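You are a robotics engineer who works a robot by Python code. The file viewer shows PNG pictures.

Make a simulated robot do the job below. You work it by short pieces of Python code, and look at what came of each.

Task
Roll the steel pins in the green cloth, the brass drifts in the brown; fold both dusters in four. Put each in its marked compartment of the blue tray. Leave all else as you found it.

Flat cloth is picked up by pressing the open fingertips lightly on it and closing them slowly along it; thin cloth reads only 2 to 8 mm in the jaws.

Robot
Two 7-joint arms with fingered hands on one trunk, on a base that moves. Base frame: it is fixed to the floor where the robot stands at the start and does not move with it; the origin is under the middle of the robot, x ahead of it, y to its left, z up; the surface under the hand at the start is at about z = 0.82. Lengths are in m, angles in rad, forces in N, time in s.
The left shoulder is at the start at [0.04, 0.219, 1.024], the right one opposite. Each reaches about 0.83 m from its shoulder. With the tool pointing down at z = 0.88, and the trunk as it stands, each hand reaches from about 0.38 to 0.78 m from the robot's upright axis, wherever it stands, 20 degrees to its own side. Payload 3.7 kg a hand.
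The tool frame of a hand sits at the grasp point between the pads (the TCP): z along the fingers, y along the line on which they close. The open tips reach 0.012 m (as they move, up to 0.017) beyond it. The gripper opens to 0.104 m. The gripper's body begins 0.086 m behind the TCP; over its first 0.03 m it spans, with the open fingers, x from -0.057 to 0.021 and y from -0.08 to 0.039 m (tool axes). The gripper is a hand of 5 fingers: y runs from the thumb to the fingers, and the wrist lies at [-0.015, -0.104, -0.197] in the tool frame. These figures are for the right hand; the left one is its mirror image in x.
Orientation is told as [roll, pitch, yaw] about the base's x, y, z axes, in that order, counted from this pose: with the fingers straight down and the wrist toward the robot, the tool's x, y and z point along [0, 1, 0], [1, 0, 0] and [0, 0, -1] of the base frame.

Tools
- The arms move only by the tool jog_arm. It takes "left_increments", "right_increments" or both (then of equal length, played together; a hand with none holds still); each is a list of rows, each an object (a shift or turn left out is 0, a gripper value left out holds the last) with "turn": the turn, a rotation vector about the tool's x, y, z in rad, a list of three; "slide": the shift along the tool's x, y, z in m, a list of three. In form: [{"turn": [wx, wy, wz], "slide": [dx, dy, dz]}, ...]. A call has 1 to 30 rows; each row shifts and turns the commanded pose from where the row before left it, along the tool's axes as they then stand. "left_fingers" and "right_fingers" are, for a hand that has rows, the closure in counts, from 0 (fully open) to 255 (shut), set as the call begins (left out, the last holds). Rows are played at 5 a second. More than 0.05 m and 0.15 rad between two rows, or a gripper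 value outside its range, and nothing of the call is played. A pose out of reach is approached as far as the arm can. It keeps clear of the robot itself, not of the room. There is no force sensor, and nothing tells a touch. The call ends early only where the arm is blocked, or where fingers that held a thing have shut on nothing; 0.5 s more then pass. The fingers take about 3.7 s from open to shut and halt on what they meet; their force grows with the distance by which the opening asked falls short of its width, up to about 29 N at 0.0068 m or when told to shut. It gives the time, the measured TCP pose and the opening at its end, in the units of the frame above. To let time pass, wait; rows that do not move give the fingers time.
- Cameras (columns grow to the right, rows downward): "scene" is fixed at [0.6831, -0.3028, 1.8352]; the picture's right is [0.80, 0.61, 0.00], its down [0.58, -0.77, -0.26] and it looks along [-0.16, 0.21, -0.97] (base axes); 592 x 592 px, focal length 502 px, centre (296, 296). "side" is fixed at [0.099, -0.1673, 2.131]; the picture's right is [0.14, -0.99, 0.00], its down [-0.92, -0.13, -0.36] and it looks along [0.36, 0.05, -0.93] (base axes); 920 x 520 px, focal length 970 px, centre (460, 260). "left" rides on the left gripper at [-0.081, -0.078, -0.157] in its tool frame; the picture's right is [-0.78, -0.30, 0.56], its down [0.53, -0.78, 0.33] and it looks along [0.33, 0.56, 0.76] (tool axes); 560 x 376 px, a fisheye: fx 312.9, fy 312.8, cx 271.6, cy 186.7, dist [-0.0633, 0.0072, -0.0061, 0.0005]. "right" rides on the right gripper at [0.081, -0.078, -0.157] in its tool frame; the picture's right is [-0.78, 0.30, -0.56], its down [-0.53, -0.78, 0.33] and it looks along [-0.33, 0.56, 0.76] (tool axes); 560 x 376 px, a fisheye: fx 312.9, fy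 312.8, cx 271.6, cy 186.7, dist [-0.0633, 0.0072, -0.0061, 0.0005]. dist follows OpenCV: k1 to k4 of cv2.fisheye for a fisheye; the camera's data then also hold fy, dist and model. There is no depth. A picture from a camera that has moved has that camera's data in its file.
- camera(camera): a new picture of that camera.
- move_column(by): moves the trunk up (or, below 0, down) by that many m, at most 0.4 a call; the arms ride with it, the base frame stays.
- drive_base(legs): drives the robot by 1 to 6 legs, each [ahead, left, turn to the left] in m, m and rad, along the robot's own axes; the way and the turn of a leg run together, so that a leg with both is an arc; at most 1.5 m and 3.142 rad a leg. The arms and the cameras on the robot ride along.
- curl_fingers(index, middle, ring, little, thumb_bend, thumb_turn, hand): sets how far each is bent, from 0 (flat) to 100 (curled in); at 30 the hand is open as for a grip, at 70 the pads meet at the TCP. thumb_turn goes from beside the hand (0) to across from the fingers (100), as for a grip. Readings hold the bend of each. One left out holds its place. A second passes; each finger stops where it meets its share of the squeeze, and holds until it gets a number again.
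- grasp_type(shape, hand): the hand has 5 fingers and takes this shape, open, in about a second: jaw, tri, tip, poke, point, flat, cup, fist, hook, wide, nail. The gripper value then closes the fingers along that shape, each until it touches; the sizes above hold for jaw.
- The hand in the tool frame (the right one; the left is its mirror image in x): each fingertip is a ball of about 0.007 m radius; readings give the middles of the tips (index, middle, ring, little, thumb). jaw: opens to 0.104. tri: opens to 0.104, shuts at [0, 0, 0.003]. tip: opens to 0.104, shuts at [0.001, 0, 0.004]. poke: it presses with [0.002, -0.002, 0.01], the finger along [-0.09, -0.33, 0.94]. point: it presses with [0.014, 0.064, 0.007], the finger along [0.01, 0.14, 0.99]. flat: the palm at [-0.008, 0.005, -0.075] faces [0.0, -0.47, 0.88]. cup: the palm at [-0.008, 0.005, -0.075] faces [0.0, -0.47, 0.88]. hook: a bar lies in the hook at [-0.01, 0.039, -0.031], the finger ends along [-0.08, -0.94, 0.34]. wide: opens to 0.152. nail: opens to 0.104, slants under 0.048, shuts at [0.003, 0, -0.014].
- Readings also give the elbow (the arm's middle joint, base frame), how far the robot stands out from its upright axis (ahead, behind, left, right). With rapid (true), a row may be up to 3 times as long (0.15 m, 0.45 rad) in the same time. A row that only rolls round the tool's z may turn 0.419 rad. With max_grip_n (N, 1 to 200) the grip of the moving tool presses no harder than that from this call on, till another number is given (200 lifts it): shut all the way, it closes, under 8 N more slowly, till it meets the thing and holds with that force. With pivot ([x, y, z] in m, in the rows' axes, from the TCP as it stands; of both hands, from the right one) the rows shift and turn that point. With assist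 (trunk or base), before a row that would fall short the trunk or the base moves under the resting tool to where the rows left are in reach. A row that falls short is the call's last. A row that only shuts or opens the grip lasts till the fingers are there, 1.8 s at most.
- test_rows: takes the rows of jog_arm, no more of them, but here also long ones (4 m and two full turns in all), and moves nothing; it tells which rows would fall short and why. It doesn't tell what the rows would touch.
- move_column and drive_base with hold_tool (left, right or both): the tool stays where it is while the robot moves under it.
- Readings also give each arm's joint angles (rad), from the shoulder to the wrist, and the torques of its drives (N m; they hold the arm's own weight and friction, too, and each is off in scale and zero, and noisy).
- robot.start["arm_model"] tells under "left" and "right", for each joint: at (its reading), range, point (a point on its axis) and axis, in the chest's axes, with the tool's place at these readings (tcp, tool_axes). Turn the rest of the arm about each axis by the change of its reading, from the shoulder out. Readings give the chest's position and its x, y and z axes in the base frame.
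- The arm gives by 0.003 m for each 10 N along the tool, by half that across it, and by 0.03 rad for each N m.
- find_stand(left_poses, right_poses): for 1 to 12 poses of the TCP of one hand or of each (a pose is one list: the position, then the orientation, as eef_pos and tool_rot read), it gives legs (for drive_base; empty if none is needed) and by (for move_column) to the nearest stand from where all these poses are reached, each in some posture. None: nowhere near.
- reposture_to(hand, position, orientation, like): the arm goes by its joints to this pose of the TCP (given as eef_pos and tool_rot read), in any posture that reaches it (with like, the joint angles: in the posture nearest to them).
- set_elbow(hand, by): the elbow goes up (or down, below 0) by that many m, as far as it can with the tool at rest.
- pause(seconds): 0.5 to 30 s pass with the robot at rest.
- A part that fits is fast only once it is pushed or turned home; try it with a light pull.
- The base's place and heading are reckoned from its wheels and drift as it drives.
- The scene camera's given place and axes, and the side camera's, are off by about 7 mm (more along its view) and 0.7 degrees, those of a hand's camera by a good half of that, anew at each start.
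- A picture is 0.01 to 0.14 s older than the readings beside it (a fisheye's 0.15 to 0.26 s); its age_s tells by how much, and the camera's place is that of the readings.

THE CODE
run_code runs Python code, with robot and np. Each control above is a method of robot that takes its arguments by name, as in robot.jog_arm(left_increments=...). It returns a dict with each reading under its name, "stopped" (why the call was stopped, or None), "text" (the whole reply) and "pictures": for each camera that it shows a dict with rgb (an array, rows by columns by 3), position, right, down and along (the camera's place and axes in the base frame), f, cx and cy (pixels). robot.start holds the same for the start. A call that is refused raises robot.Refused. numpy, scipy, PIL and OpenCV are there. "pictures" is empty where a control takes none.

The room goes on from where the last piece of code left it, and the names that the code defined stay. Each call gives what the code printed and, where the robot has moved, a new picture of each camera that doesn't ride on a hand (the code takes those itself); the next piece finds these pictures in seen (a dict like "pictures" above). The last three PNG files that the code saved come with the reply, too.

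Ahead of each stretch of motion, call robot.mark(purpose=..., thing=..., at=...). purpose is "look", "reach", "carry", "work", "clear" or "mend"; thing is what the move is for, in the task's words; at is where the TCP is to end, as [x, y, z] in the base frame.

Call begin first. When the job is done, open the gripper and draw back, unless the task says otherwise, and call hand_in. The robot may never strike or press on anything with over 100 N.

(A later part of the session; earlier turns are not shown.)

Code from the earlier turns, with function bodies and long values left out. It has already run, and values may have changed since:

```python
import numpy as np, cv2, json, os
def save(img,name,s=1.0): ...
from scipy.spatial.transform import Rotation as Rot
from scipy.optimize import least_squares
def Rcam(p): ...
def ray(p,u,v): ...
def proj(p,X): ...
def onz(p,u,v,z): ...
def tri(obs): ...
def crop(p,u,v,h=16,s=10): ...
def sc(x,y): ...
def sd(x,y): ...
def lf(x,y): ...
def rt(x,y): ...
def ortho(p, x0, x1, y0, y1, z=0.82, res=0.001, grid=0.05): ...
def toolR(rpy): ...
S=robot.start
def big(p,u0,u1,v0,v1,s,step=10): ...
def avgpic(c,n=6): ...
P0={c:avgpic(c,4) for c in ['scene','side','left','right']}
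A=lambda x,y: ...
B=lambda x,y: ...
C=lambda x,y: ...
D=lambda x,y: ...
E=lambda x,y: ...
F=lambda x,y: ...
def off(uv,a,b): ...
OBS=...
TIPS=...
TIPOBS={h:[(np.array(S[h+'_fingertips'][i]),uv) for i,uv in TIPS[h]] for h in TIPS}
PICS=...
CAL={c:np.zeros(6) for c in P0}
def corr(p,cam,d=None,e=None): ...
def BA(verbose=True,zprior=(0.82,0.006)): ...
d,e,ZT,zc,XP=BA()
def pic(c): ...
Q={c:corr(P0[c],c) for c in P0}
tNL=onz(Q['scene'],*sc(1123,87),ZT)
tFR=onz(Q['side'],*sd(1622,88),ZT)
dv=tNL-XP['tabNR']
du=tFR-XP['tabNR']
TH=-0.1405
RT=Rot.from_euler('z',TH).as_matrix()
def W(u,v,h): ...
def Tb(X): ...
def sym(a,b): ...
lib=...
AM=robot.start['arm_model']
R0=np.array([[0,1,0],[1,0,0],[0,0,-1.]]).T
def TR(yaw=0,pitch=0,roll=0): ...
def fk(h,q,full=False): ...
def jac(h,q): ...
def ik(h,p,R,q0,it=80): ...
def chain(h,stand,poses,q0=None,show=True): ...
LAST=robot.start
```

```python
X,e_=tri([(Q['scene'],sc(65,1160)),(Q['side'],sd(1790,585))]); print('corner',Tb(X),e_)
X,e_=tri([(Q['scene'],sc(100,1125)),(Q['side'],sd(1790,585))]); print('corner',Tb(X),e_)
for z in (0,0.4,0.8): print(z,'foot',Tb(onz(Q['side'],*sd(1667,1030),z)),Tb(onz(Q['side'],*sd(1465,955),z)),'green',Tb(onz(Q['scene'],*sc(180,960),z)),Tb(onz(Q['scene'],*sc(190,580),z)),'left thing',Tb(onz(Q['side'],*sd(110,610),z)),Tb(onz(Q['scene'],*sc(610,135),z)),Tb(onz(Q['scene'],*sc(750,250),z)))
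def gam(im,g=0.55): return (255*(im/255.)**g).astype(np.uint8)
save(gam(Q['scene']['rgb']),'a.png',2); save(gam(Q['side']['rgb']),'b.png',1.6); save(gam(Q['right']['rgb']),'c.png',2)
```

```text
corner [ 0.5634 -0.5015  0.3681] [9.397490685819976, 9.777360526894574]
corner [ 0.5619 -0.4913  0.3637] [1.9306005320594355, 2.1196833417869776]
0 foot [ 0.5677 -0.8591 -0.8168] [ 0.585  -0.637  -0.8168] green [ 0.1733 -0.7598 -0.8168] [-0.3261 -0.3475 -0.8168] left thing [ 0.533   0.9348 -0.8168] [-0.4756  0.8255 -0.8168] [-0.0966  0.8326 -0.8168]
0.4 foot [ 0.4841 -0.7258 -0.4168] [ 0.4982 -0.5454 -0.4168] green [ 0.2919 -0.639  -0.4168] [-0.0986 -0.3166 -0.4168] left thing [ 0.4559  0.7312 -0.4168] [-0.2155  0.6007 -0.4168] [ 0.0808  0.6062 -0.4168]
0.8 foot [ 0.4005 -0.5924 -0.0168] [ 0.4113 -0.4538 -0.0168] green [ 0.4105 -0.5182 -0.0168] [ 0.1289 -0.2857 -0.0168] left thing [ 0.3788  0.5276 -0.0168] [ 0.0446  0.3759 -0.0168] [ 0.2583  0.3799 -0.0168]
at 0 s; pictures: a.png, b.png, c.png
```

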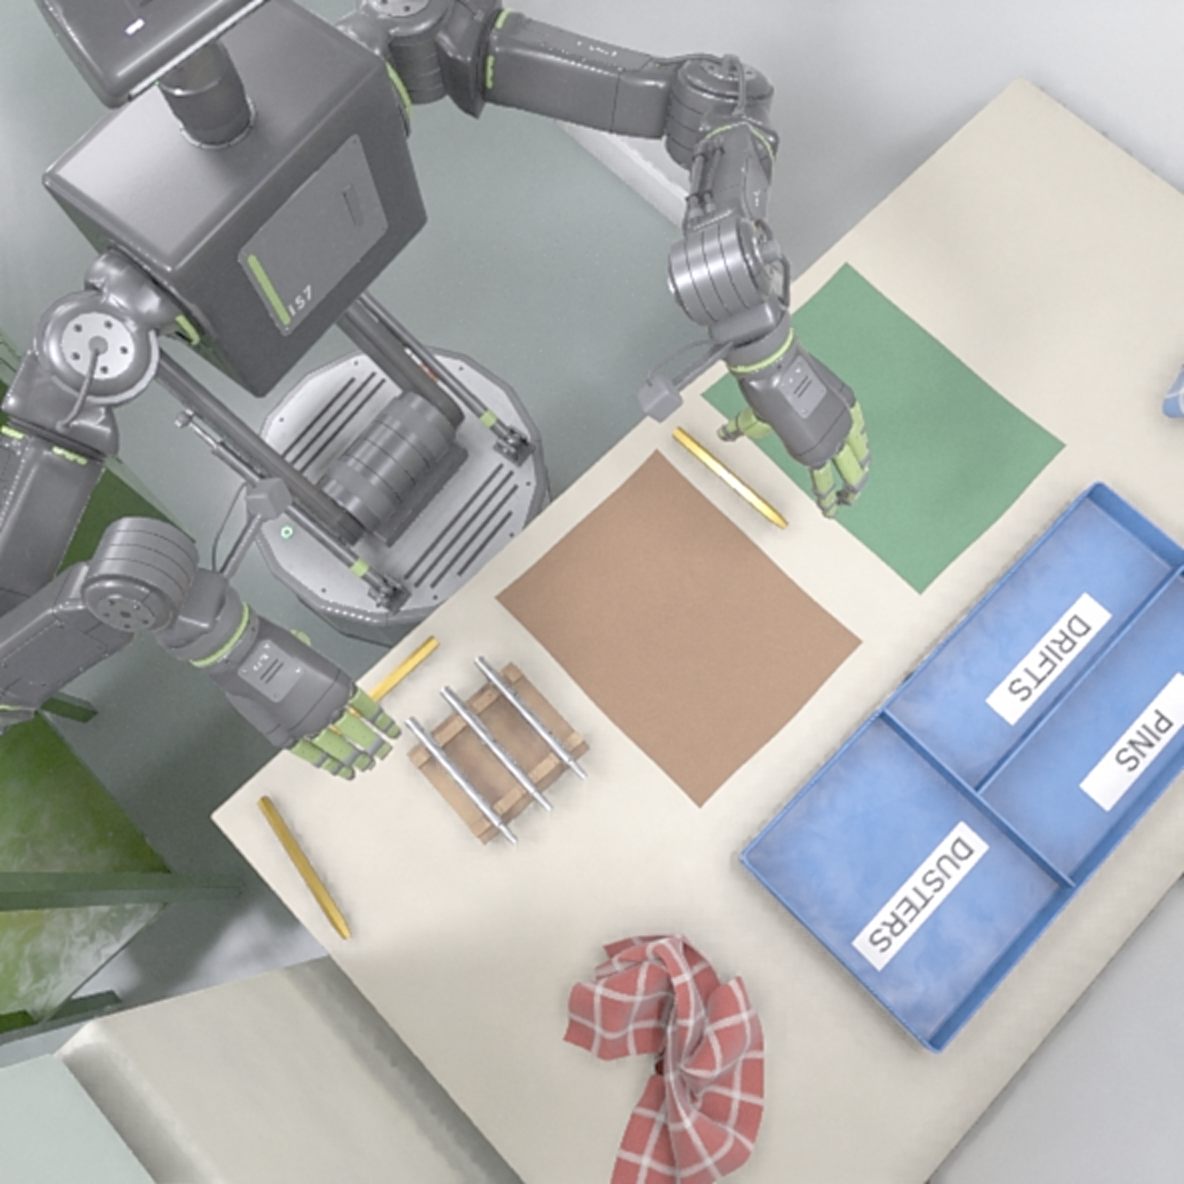

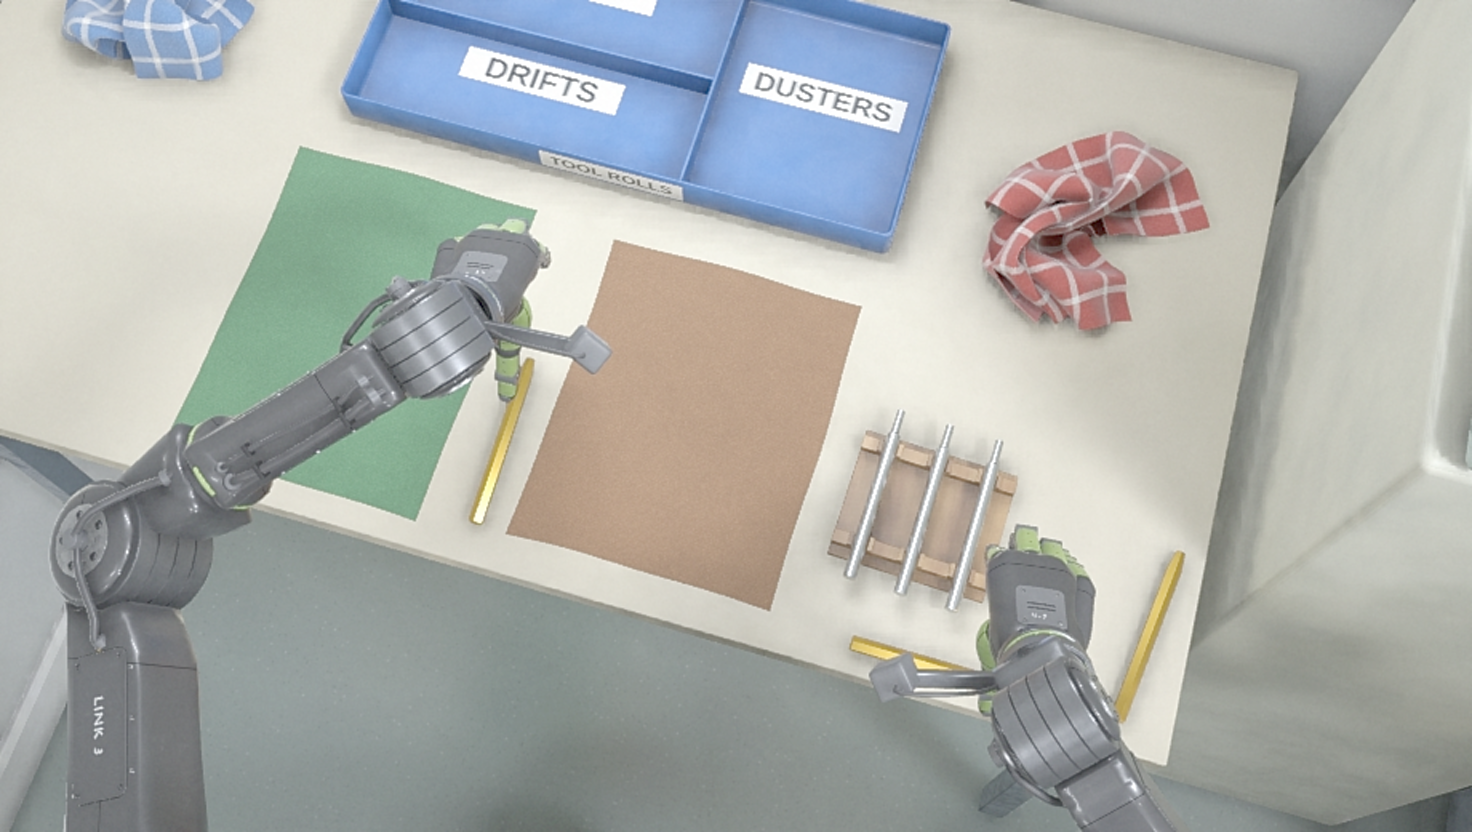

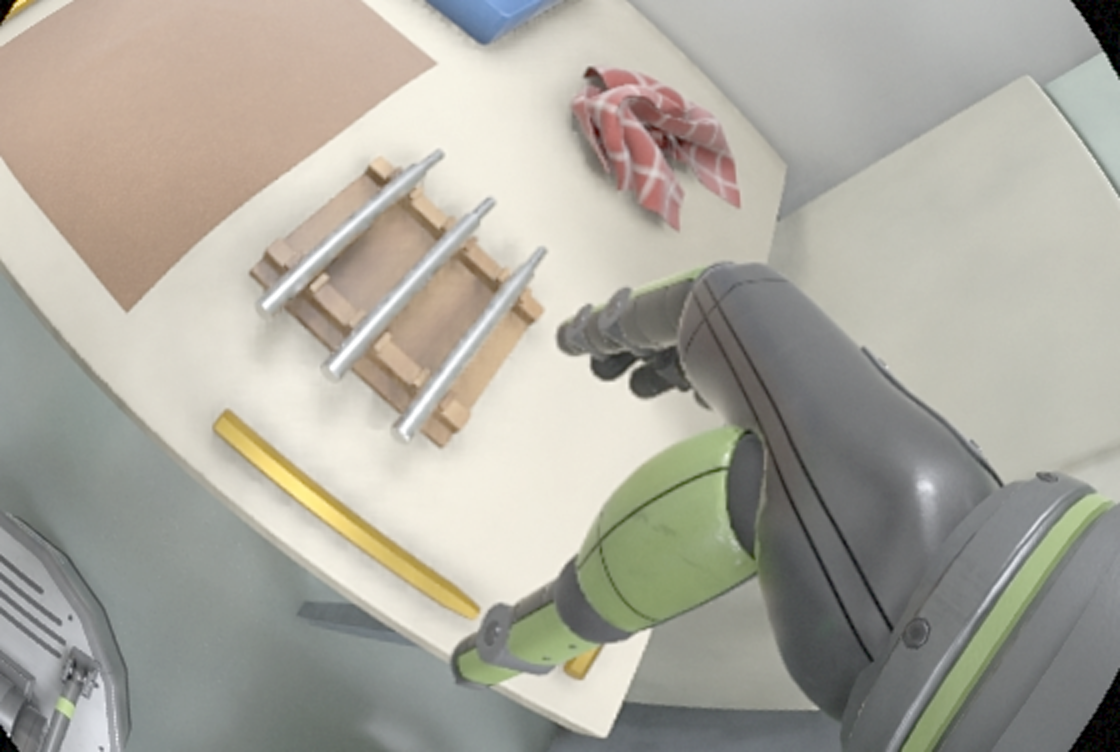

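```python
lib2=r'''
from scipy.spatial.transform import Slerp
CMD={}
def meas(h,r=None):
    r=LAST if r is None else r
    return Tb(r[h+'_eef_pos']), RT.T@toolR(r[h+'_tool_rot'])
def ypr(R):
    a=np.degrees(Rot.from_matrix(R@R0.T).as_euler('xyz')); return np.round(a[::-1],1)
def sync(hs=('left','right')):
    for h in hs: CMD[h]=meas(h)
def upd(r):
    global LAST
    LAST=r
    if r.get('stopped'): print('STOPPED:',r['stopped'])
    return r
def status(hs=('left','right'),tips=False):
    r=LAST; x,y,a=r['robot x, y, heading']
    print('t %.1f base'%r['t'],np.round(Tb([x,y,ZT])[:2],3),'head %.1f'%np.degrees(a-TH),'chest z %.3f'%r['chest position'][2])
    for h in hs:
        p,R=meas(h)
        print(' ',h,p,ypr(R),'meas-cmd mm',np.round((p-CMD[h][0])*1000,1),'gap',r[h+'_finger_gap'],'bend',r[h+'_bend'],'\n      elbow',np.round(Tb(r[h+'_elbow']),2),'q',r[h+'_joint angles'],'tq',r[h+'_joint torques'])
        if tips: print('      tips',np.round(tipsT(h),4).tolist())
def tipsT(h):
    p,R=meas(h); return p+np.array(LAST[h+'_fingertips'])@R.T
def dense(start,wps,rad):
    "polyline through waypoints with rounded corners -> dense pos, rot"
    Ps=[np.array(start[0],float)]; Rs=[start[1]]
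    for w in wps:
        Ps.append(np.array(w[0],float) if w[0] is not None else Ps[-1]); Rs.append(w[1] if w[1] is not None else Rs[-1])
    n=len(Ps); sl=Slerp(np.arange(n),Rot.from_matrix(np.array(Rs))); Ps=np.array(Ps)
    L=np.linalg.norm(np.diff(Ps,axis=0),axis=1)
    s=np.linspace(0,n-1,(n-1)*200+1); X=np.stack([np.interp(s,np.arange(n),Ps[:,k]) for k in range(3)],1)
    for i in range(1,n-1):
        if rad<=0 or min(L[i-1],L[i])<1e-5: continue
        fa=min(rad/L[i-1],.5); fb=min(rad/L[i],.5)
        a=Ps[i]+(Ps[i-1]-Ps[i])*fa; b=Ps[i]+(Ps[i+1]-Ps[i])*fb
        m=(s>=i-fa)&(s<=i+fb); t=np.where(s[m]<i,(s[m]-i+fa)/fa*.5,.5+(s[m]-i)/fb*.5)[:,None]
        X[m]=(1-t)**2*a+2*t*(1-t)*Ps[i]+t**2*b
    return X,sl(s)
def plan(paths,v=0.2,w=0.68,rad=0.04,n=None,vend=None,ease=True):
    "paths: hand -> waypoints [(p,R)]; returns hand -> list of poses per row"
    D={}; N=1
    for h,wps in paths.items():
        X,Rr=dense(CMD[h],wps,rad); dl=np.linalg.norm(np.diff(X,axis=0),axis=1); da=(Rr[:-1].inv()*Rr[1:]).magnitude()
        cum=np.concatenate([[0],np.cumsum(dl)]); vv=np.full(len(dl),float(v))
        if ease:
            ve=0.04 if vend is None else vend
            vv=np.minimum(vv,np.sqrt(0.05**2+2*0.35*cum[1:])); vv=np.minimum(vv,np.sqrt(ve**2+2*0.25*(cum[-1]-cum[:-1])))
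        T=np.concatenate([[0],np.cumsum(np.maximum(np.maximum(dl/vv,da/w),1e-7))]); D[h]=(X,Rr,T); N=max(N,int(np.ceil(T[-1]/0.2)))
    if n: N=max(N,n)
    out={}
    for h,(X,Rr,T) in D.items():
        ts=np.linspace(0,T[-1],N+1)[1:]; ix=np.interp(ts,T,np.arange(len(T)))
        sl=Slerp(np.arange(len(T)),Rr)
        out[h]=[(np.array([np.interp(i,np.arange(len(T)),X[:,k]) for k in range(3)]),sl(min(i,len(T)-1)).as_matrix()) for i in ix]
    return out
def torows(h,poses,start=None):
    p,R=CMD[h] if start is None else start; rows=[]
    for p2,R2 in poses:
        rows.append({'slide':[float(a) for a in R.T@(p2-p)],'turn':[float(a) for a in Rot.from_matrix(R.T@R2).as_rotvec()]}); p,R=p2,R2
    return rows
def cnt(g): return int(round(np.clip(255*(1-g/0.104),0,255)))
def play(pl,gap=None,grip=None,test=False,**kw):
    N=len(next(iter(pl.values()))); k=int(np.ceil(N/30)); m=int(np.ceil(N/k))
    for i in range(0,N,m):
        a={h+'_increments':torows(h,pl[h][i:i+m]) for h in pl}
        if test:
            r=robot.test_rows(**a); print(r['text'][:900]); return r
        if i==0:
            for h,g in (gap or {}).items(): a[h+'_fingers']=cnt(g)
            if grip: a['max_grip_n']=grip
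        r=upd(robot.jog_arm(**a,**kw))
        for h in pl: CMD[h]=pl[h][i:i+m][-1]
        if r.get('stopped'):
            print(r['text'][:700]); sync(list(pl)); return False
    return True
def go(left=None,right=None,gap=None,grip=None,test=False,**kw):
    paths={h:w for h,w in (('left',left),('right',right)) if w is not None}
    return play(plan(paths,**kw),gap,grip,test)
def fingers(gap,n=1,grip=None):
    return play({h:[CMD[h]]*n for h in gap},gap,grip)
def mark(purpose,thing,p): robot.mark(purpose=purpose,thing=thing,at=[round(float(a),4) for a in W(*p)])
def orthoT(p,u0,u1,v0,v1,h=0.0,res=0.0005,grid=0.02):
    H=int(round((u1-u0)/res)); Wd=int(round((v1-v0)/res))
    us=u1-np.arange(H)*res; vs=v1-np.arange(Wd)*res
    X=np.stack([np.repeat(us[:,None],Wd,1),np.repeat(vs[None],H,0),np.zeros((H,Wd))],-1)@RT.T+np.array([0,0,ZT+h])
    uv=proj(p,X).astype(np.float32); o=cv2.remap(p['rgb'],uv[...,0],uv[...,1],cv2.INTER_CUBIC)
    if grid:
        o2=o.copy(); lab=[]
        for x in np.arange(np.ceil(u0/grid-1e-6)*grid,u1,grid):
            r=int(round((u1-x)/res)); cv2.line(o2,(0,r),(Wd,r),(255,255,0),1); lab.append(('%.2f'%x,(2,r-2)))
        for y in np.arange(np.ceil(v0/grid-1e-6)*grid,v1,grid):
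            c=int(round((v1-y)/res)); cv2.line(o2,(c,0),(c,H),(255,255,0),1); lab.append(('%.2f'%y,(c+1,11)))
        o=cv2.addWeighted(o,0.75,o2,0.25,0)
        for t,xy in lab: cv2.putText(o,t,xy,0,0.36,(255,0,255),1,cv2.LINE_AA)
    return o
def at(p,u,v,h=0.): return Tb(onz(p,u,v,ZT+h))
def pj(p,X): return proj(p,np.asarray(X,float)@RT.T+np.array([0,0,ZT]))
def up(p,s=2.5,pts=(),lines=(),col=(255,0,255)):
    im=cv2.resize(p['rgb'],None,fx=s,fy=s,interpolation=cv2.INTER_CUBIC); f=lambda X:tuple(int(round(a)) for a in (pj(p,X)+.5)*s-.5)
    for X in pts: cv2.drawMarker(im,f(X),col,cv2.MARKER_CROSS,12,1)
    for a,b in lines:
        l=[f(np.array(a)+(np.array(b)-np.array(a))*t) for t in np.linspace(0,1,20)]
        cv2.polylines(im,[np.array(l,np.int32)],False,col,1,cv2.LINE_AA)
    return im
'''
exec(lib2); sync()
mark('reach','steel pins',(0.555,-0.153,0.10))
upd(robot.move_column(by=0.07))
upd(robot.drive_base(legs=[[0.11,-0.008,TH]]))
sync(); status(); print(LAST['text'])
```

```text
t 3.3 base [ 0.112 -0.003] head -0.5 chest z 1.095
  left [0.6994 0.0755 0.228 ] [-0.1  0.1 -0.3] meas-cmd mm [0. 0. 0.] gap 0.1037 bend [30.0, 30.0, 30.0, 30.0, 30.0, 97.0] 
      elbow [0.46 0.31 0.29] q [1.567, 0.356, -1.065, 1.461, 0.942, -1.703, 0.904] tq [23.77, -0.52, 7.2, 3.63, -0.8, 0.6, -0.12]
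  right [ 0.511  -0.3269  0.2099] [-0.3 -0.4  0.2] meas-cmd mm [0. 0. 0.] gap 0.1037 bend [30.0, 30.0, 30.0, 30.0, 30.0, 97.0] 
      elbow [ 0.25 -0.52  0.23] q [0.955, 1.25, -0.328, 2.222, -1.826, 1.745, -2.41] tq [8.05, 6.91, 5.85, -0.68, -0.44, -0.59, 0.07]
t: 3.3
left_eef_pos: [0.7031, -0.0232, 1.0448]
left_tool_rot: [-0.005, 0.002, -0.143]
left_finger_gap: 0.1037
left_shape: jaw
left_bend: [30.0, 30.0, 30.0, 30.0, 30.0, 97.0]
left_fingertips: [[-0.0055, 0.0587, 0.0033], [0.0113, 0.059, 0.0039], [0.0275, 0.0602, 0.0006], [0.043, 0.0569, -0.0193], [-0.0004, -0.0599, 0.0023]]
left_joint angles: [1.567, 0.356, -1.065, 1.461, 0.942, -1.703, 0.904]
left_joint torques: [23.77, -0.52, 7.2, 3.63, -0.8, 0.6, -0.12]
left_elbow: [0.495, 0.246, 1.1041]
right_eef_pos: [0.4602, -0.3952, 1.0267]
right_tool_rot: [0.003, -0.007, -0.145]
right_finger_gap: 0.1037
right_shape: jaw
right_bend: [30.0, 30.0, 30.0, 30.0, 30.0, 97.0]
right_fingertips: [[0.0066, 0.058, 0.0028], [-0.0115, 0.0583, 0.0044], [-0.0278, 0.059, 0.0001], [-0.0437, 0.0574, -0.0191], [-0.0003, -0.059, 0.0021]]
right_joint angles: [0.955, 1.25, -0.328, 2.222, -1.826, 1.745, -2.41]
right_joint torques: [8.05, 6.91, 5.85, -0.68, -0.44, -0.59, 0.07]
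right_elbow: [0.1739, -0.5481, 1.0491]
trunk travel left (down, up): [-0.333, 0.139]
robot x, y, heading: [0.1105, -0.0182, -0.149]
stands out: [0.66, 0.38, 0.39, 0.6]
chest position: [0.1128, -0.0176, 1.0948]
chest axes: [[0.9899, -0.1418, -0.0019], [0.1418, 0.9899, 0.0014], [0.0017, -0.0016, 1.0]]
at 3 s; pictures: scene, side
```

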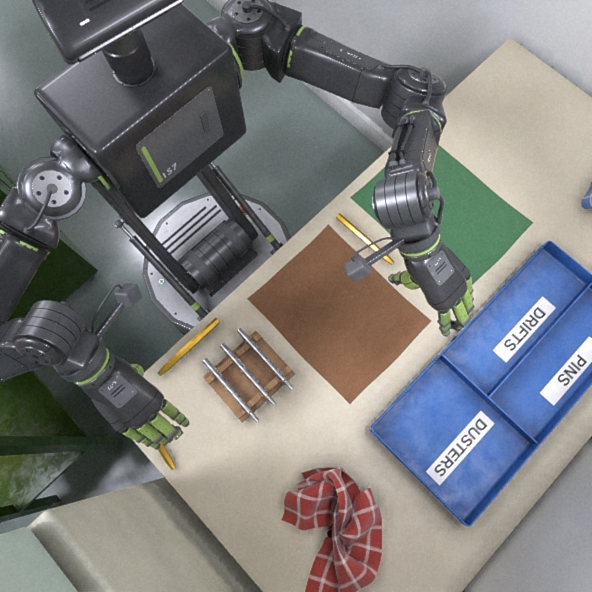

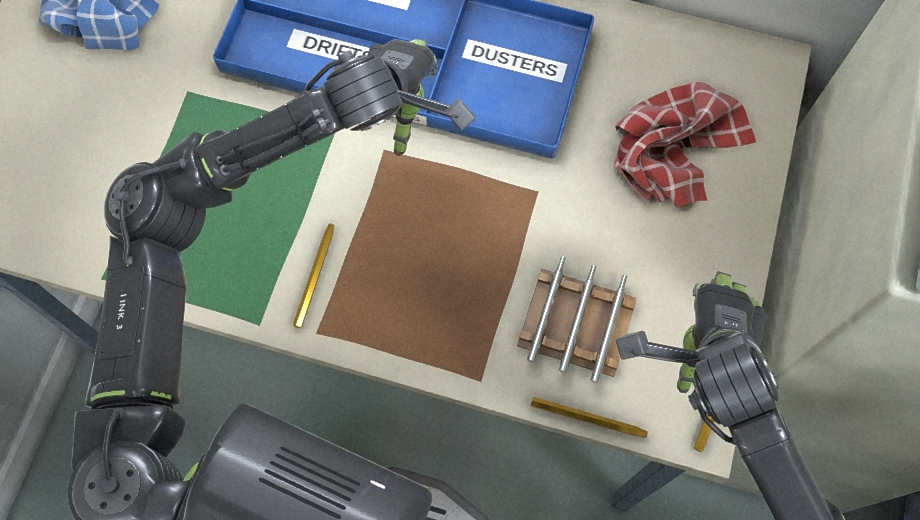

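```python
pr1=pic('right'); pl1=pic('left')
mark('reach','steel pins',(0.555,-0.153,0.07))
go(left=[((0.555,-0.153,0.07),TR(-92))],right=[((0.41,-0.37,0.16),TR(0))],gap={'left':0.032})
status(tips=True)
pl2=pic('left'); pr2=pic('right')
PN=[(Tb(XP['p%dn'%i]),Tb(XP['p%df'%i])) for i in (1,2,3)]
save(up(pl2,2.5,pts=list(tipsT('left')),lines=PN),'a.png')
save(up(pr2,2.5,pts=list(tipsT('left')),lines=PN),'b.png')
```

```text
t 7.2 base [ 0.112 -0.003] head -0.5 chest z 1.095
  left [ 0.5542 -0.1518  0.0712] [-91.8   0.1   0.1] meas-cmd mm [-0.8  1.2  1.2] gap 0.0317 bend [58.0, 58.0, 58.0, 58.0, 58.0, 100.0] 
      elbow [0.46 0.21 0.19] q [1.25, 0.035, -1.154, 1.382, 1.398, -1.283, -0.387] tq [21.57, -2.94, 7.08, 5.59, -0.18, 0.95, -0.11]
      tips [[0.547, -0.1744, 0.0671], [0.5645, -0.175, 0.0672], [0.5804, -0.177, 0.0718], [0.596, -0.178, 0.0831], [0.5545, -0.1278, 0.0683]]
  right [ 0.4094 -0.3697  0.1609] [-0.  -0.3 -0.1] meas-cmd mm [-0.6  0.3  0.9] gap 0.1037 bend [30.0, 30.0, 30.0, 30.0, 30.0, 97.0] 
      elbow [ 0.03 -0.49  0.39] q [0.923, 2.136, -0.763, 2.484, -1.541, 0.887, -2.536] tq [1.06, 6.51, 5.28, -2.76, -0.33, -0.69, -0.01]
      tips [[0.4674, -0.3631, 0.1584], [0.4677, -0.3812, 0.1569], [0.4684, -0.3975, 0.1612], [0.4667, -0.4134, 0.1804], [0.3504, -0.37, 0.1586]]
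at 7 s; pictures: scene, side, a.png, b.png
```

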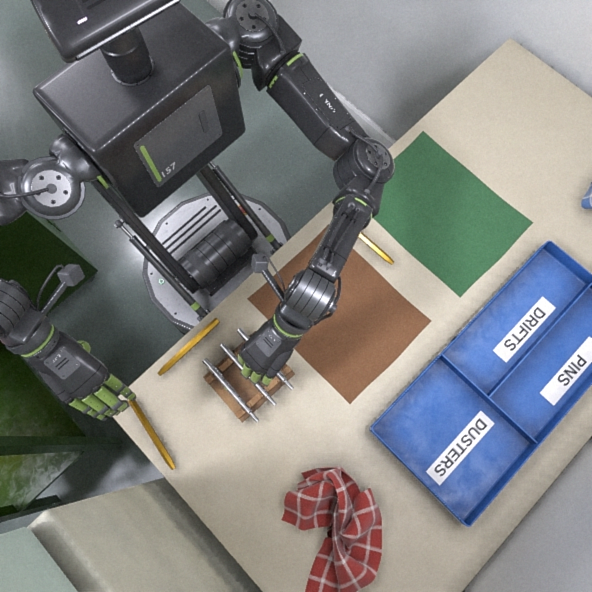

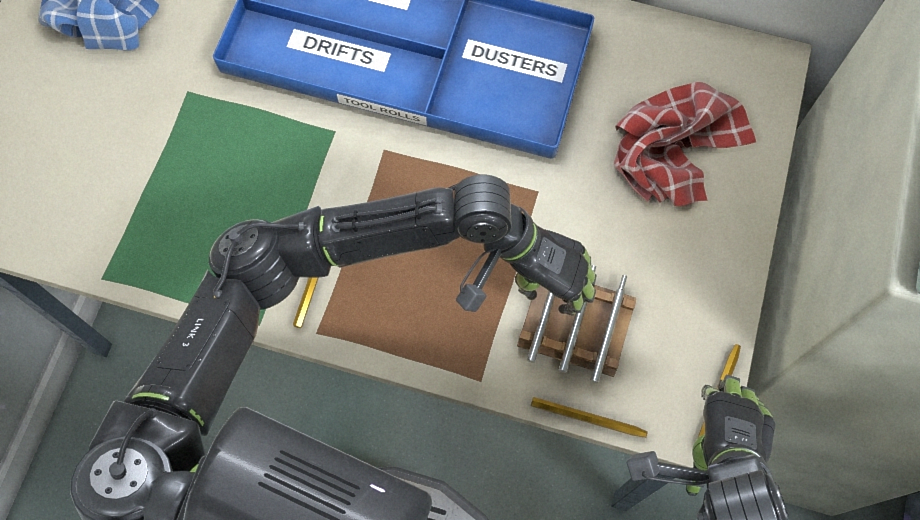

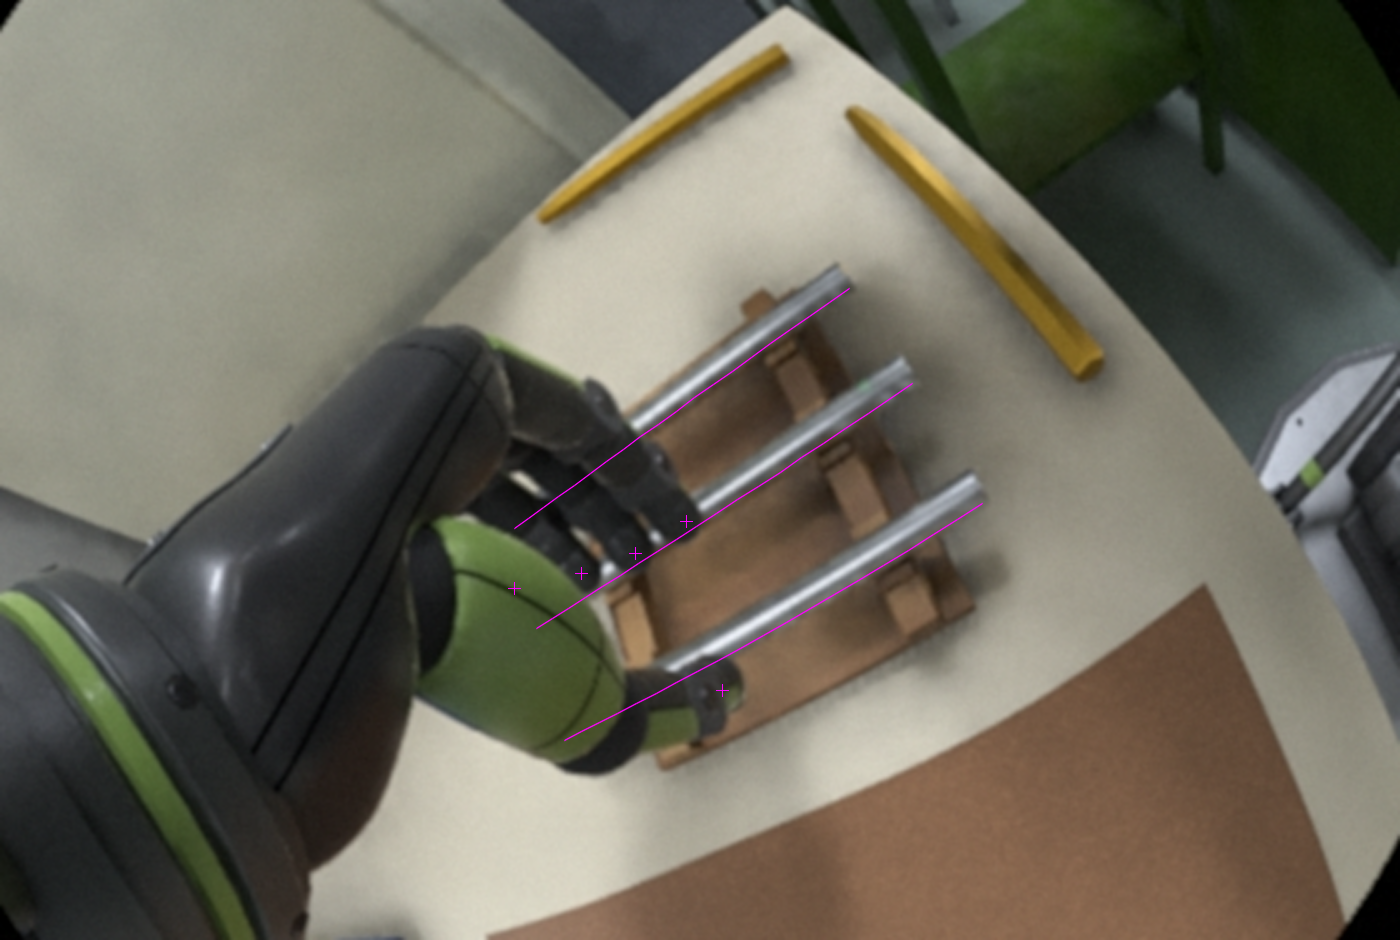

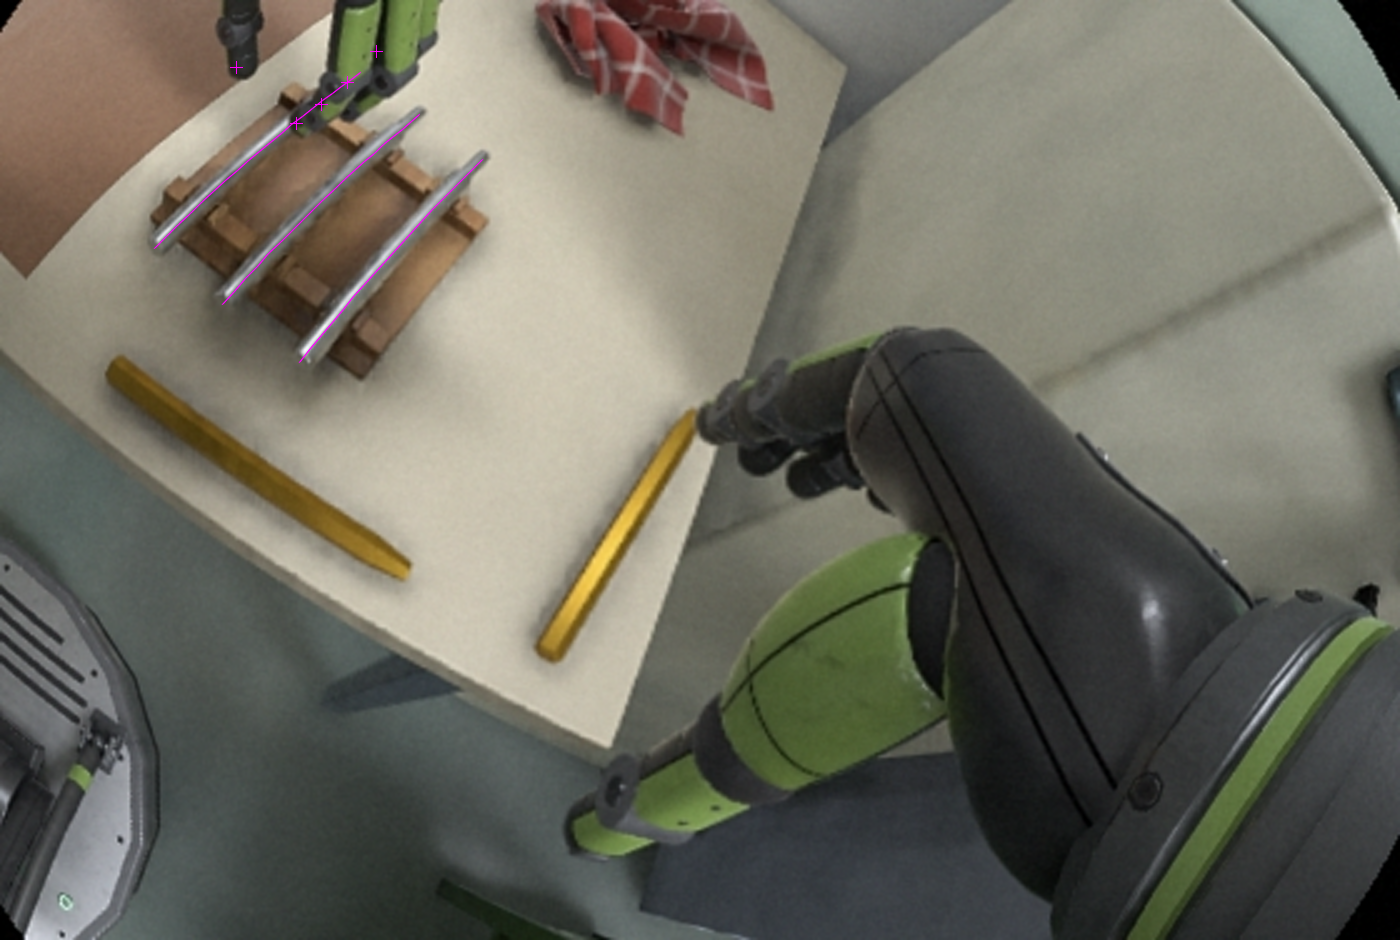

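```python
def U(x,y,s=2.5): return ((x+.5)/s-.5,(y+.5)/s-.5)
PICS['l2']=dict(pl2['raw'],cam='left'); PICS['r2']=dict(pr2['raw'],cam='right')
OBS['dAr']=('drift',{'right':C(592,1148)})
for n,xy in dict(p1n=(979,486),p2n=(909,368),p3n=(845,276),dAl=(1092,367),dAr=(852,112),dBn=(783,54),dBf=(542,217),tabNR=(785,4),brNR=(1206,583)).items(): OBS[n][1]['l2']=U(*xy)
for n,xy in dict(p1n=(158,243),p2n=(227,294),p3n=(306,356),p2f=(421,112),p3f=(485,157),dAl=(113,368),dAr=(407,571),dBn=(548,652),dBf=(694,412),tabNR=(610,748),brNR=(26,278)).items(): OBS[n][1]['r2']=U(*xy)
d,e,zt,zc,XP=BA()
for n,X in XP.items():
    if 'l2' in OBS[n][1]: print(n,Tb(X),{k:round(float(np.linalg.norm(proj(corr(PICS[k],PICS[k]['cam'],d[PICS[k]['cam']],e.get(k)),X)-uv)),1) for k,uv in OBS[n][1].items()})
CAL.update(d)
def tcperr(k,h):
    "true minus told TCP, table axes, for the picture k taken at the present pose"
    q=corr(PICS[k],PICS[k]['cam']); arm=np.array(LAST[h+'_eef_pos'])-q['position']
    return RT.T@(e[k][:3]+np.cross(e[k][3:],arm))
print(tcperr('l2','left'),tcperr('r2','right'))
```

```text
cost 38.41339345244325 n 313 zt 0.8201732867322067 {'floor': np.float64(0.824017631310591), 'pin': np.float64(0.843399087796973), 'rim': np.float64(0.8599441278536201), 'cloth': np.float64(0.8211732867322067), 'tab': np.float64(0.8201732867322067), 'drift': np.float64(0.8256732867322066)}
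scene [-0.0025  0.0006  0.0026  0.0093 -0.0119 -0.0009]
side [-0.0016 -0.0014  0.0052 -0.0048  0.0022 -0.0054]
left [ 0.0012  0.0009 -0.0044 -0.0027 -0.0036  0.002 ]
right [-0.0001 -0.0004 -0.0014 -0.003  -0.0016 -0.0017]
e left [ 0.0003 -0.0005  0.0016  0.003  -0.0031  0.0011]
e right [ 0.0004 -0.0005 -0.0006 -0.0024  0.0036  0.0007]
e l2 [ 0.0013  0.0014 -0.0005  0.0026 -0.0028  0.0003]
e r2 [-0.0022 -0.0004  0.      0.0013  0.001  -0.0016]
brNR [ 0.4372 -0.0928  0.0038] {'scene': 0.9, 'side': 0.3, 'right': 0.3, 'l2': 0.2, 'r2': 0.7}
tabNR [ 0.4047 -0.4446  0.0032] {'scene': 0.5, 'side': 0.1, 'right': 0.7, 'l2': 0.6, 'r2': 0.2}
p1n [ 0.4802 -0.1503  0.0267] {'scene': 0.2, 'side': 0.1, 'right': 0.0, 'l2': 0.0, 'r2': 0.1}
p2n [ 0.4784 -0.1952  0.027 ] {'scene': 0.1, 'side': 0.3, 'right': 0.4, 'l2': 0.3, 'r2': 1.4}
p3n [ 0.4775 -0.2404  0.0265] {'scene': 0.4, 'side': 0.6, 'right': 0.4, 'l2': 0.2, 'r2': 0.9}
dAl [ 0.4293 -0.1672  0.0091] {'scene': 0.4, 'side': 0.2, 'right': 0.5, 'l2': 0.2, 'r2': 0.7}
dBf [ 0.5863 -0.4211  0.0093] {'scene': 0.4, 'side': 0.2, 'l2': 0.8, 'r2': 1.2}
dBn [ 0.4301 -0.3975  0.0088] {'scene': 0.1, 'right': 0.3, 'l2': 0.3, 'r2': 0.1}
dAr [ 0.4295 -0.3267  0.0093] {'right': 0.4, 'l2': 0.4, 'r2': 0.6}
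[ 0.0015  0.0021 -0.0006] [-0.0025 -0.0007 -0.0002]
at 7 s; pictures: none, as the robot has not moved
```

```python
dz=0.820-ZT; ZT=0.820
for h in CMD: CMD[h]=(CMD[h][0]-np.array([0,0,dz]),CMD[h][1])
mark('reach','steel pins',(0.554,-0.155,0.027))
go(left=[((0.554,-0.1555,0.027),TR(-92))],v=0.1)
status(['left'])
fingers({'left':0},grip=12)
status(['left'],tips=True)
pl=pic('left'); pr=pic('right')
save(up(pl,2.5,pts=list(tipsT('left'))),'a.png'); save(big(pr,40,220,0,160,6),'b.png')
```

```text
t 8.2 base [ 0.112 -0.003] head -0.5 chest z 1.095
  left [ 0.5535 -0.1543  0.0289] [-91.8   0.    0.2] meas-cmd mm [-0.5  1.2  1.9] gap 0.0317 bend [58.0, 58.0, 58.0, 58.0, 58.0, 100.0] 
      elbow [0.45 0.21 0.16] q [1.182, 0.033, -1.185, 1.363, 1.354, -1.227, -0.422] tq [20.32, -2.92, 6.19, 5.38, -0.16, 0.96, -0.08]
t 10.1 base [ 0.112 -0.003] head -0.5 chest z 1.095
  left [ 0.5535 -0.1549  0.0287] [-91.9   0.1   0.2] meas-cmd mm [-0.5  0.6  1.7] gap 0.0067 bend [69.0, 69.0, 70.0, 71.0, 66.0, 100.0] 
      elbow [0.45 0.21 0.16] q [1.183, 0.033, -1.187, 1.363, 1.354, -1.227, -0.424] tq [20.5, -2.57, 6.45, 4.75, -0.17, 0.63, -0.13]
      tips [[0.5455, -0.1636, 0.0248], [0.5645, -0.1636, 0.0248], [0.5816, -0.1629, 0.0285], [0.5965, -0.1625, 0.0408], [0.5527, -0.1428, 0.0258]]
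at 10 s; pictures: scene, side, a.png, b.png
```

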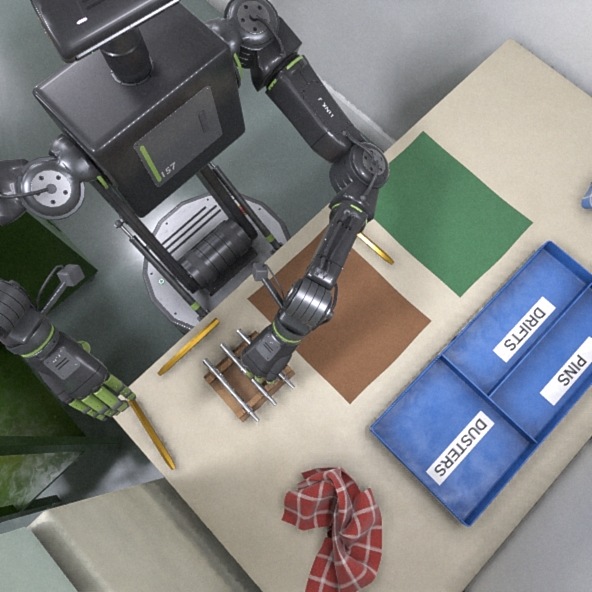

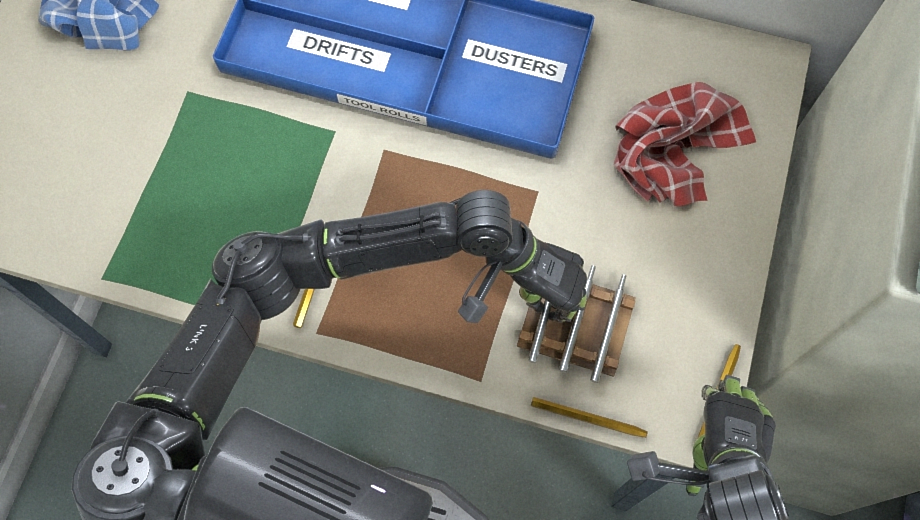

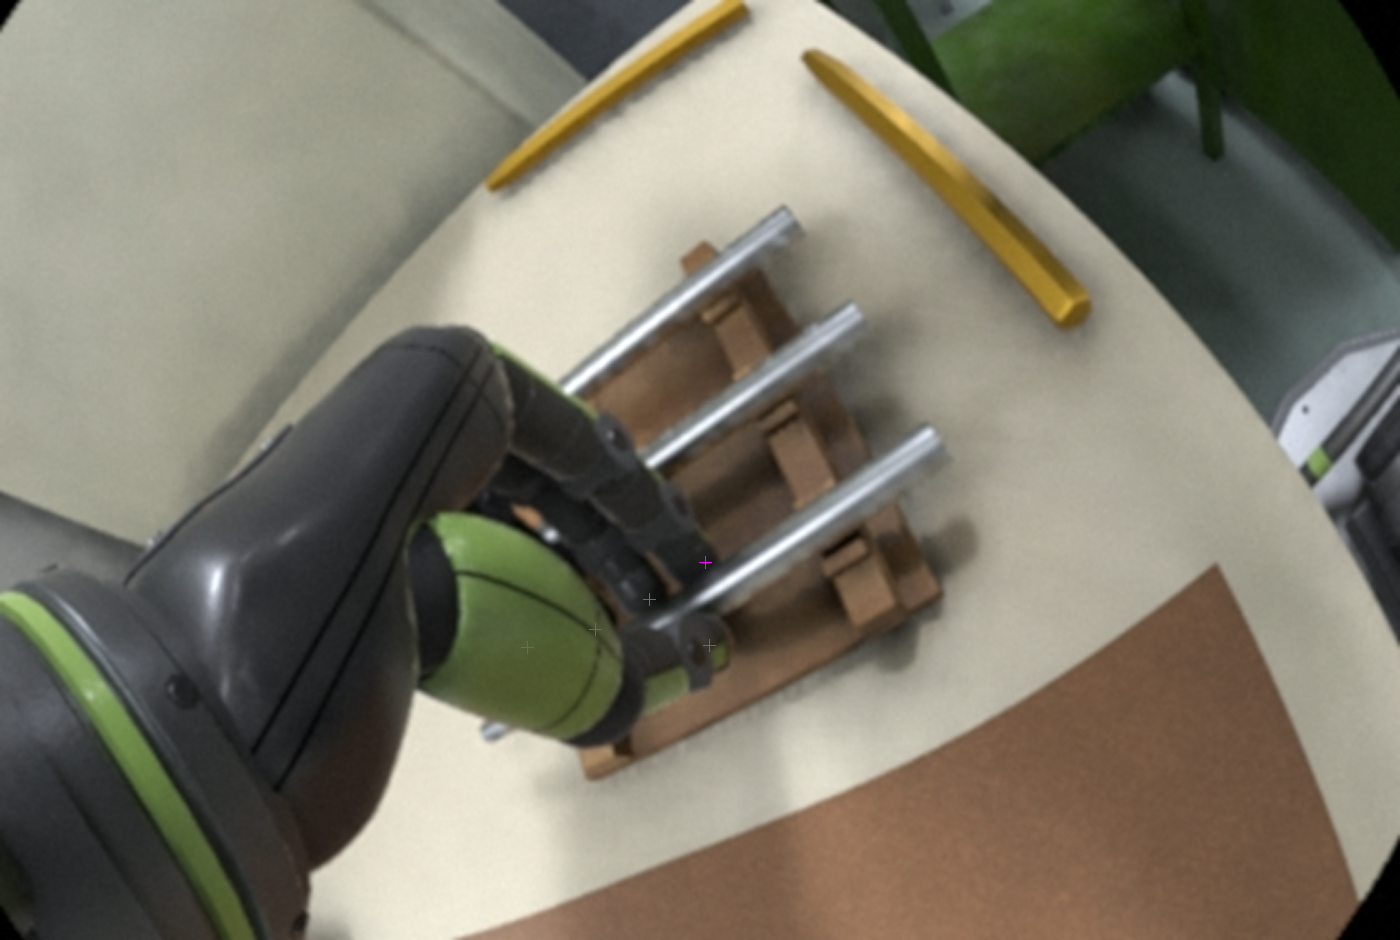

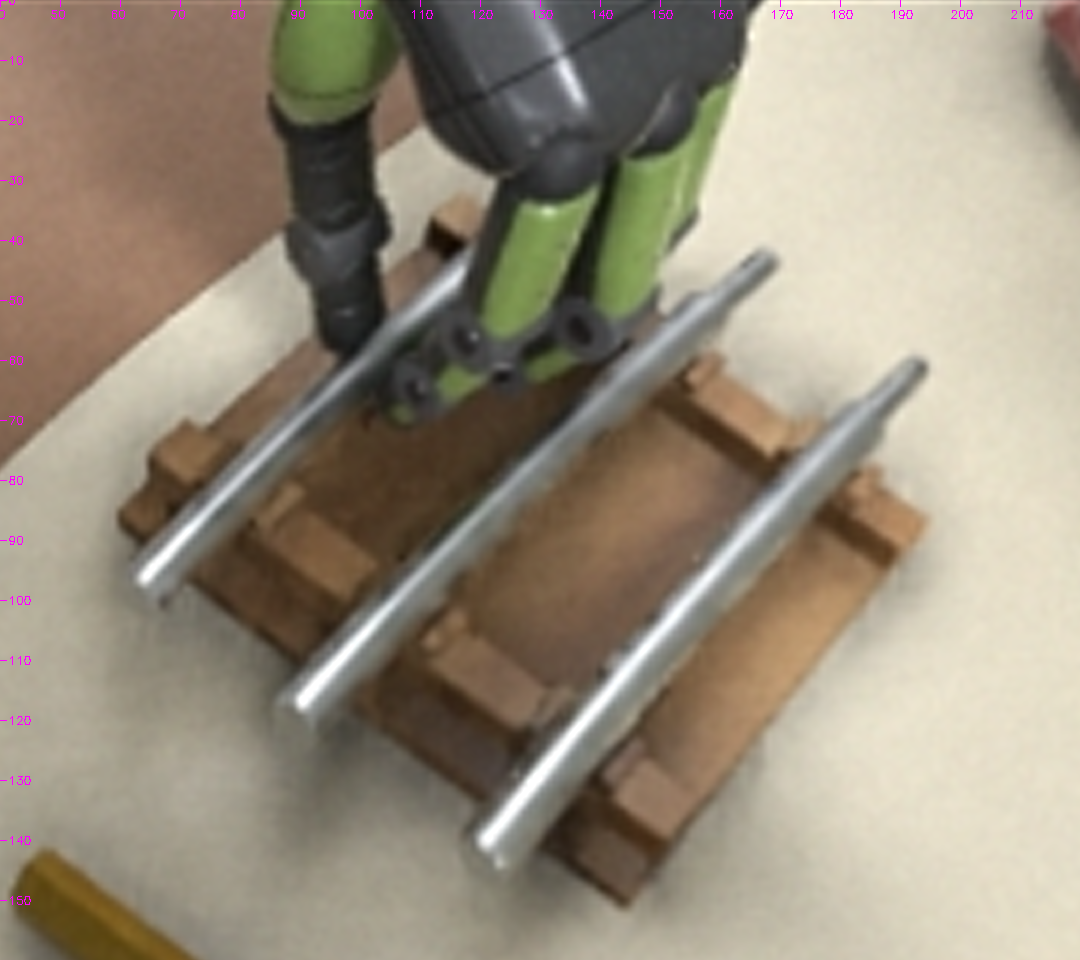

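```python
mark('carry','steel pins',(0.481,0.3435,0.012))
go(left=[((0.554,-0.1555,0.075),TR(-92)),((0.52,0.12,0.085),TR(-40)),((0.481,0.3435,0.065),TR(0)),((0.481,0.3435,0.03),TR(0))],v=0.2)
status(['left'],tips=True)
pl=pic('left')
GR=[Tb(XP[n]) for n in ['grNR','grFR','grFL']]+[np.array([0.4312,0.4705,0.001])]
print(GR)
save(up(pl,2.5,pts=list(tipsT('left'))+GR),'a.png')
save(orthoT(pl,0.39,0.62,0.12,0.52,h=0.001,res=0.0004),'b.png')
```

```text
t 14.7 base [ 0.112 -0.003] head -0.5 chest z 1.095
  left [0.4811 0.3449 0.0305] [-0.3  0.1  0.2] meas-cmd mm [0.1 1.4 0.5] gap 0.0055 bend [69.0, 70.0, 70.0, 71.0, 66.0, 100.0] 
      elbow [0.15 0.54 0.29] q [0.707, 1.665, -0.944, 2.363, 0.92, -0.918, 0.963] tq [8.01, 6.95, 7.48, 3.27, -0.82, 0.72, -0.08]
      tips [[0.4901, 0.3371, 0.0266], [0.4896, 0.3562, 0.0282], [0.4869, 0.372, 0.0312], [0.4857, 0.388, 0.0432], [0.469, 0.3436, 0.0276]]
[array([0.4278, 0.227 , 0.0011]), array([0.7478, 0.2247, 0.0009]), array([0.7487, 0.4659, 0.0012]), array([0.4312, 0.4705, 0.001 ])]
at 15 s; pictures: scene, side, a.png, b.png
```

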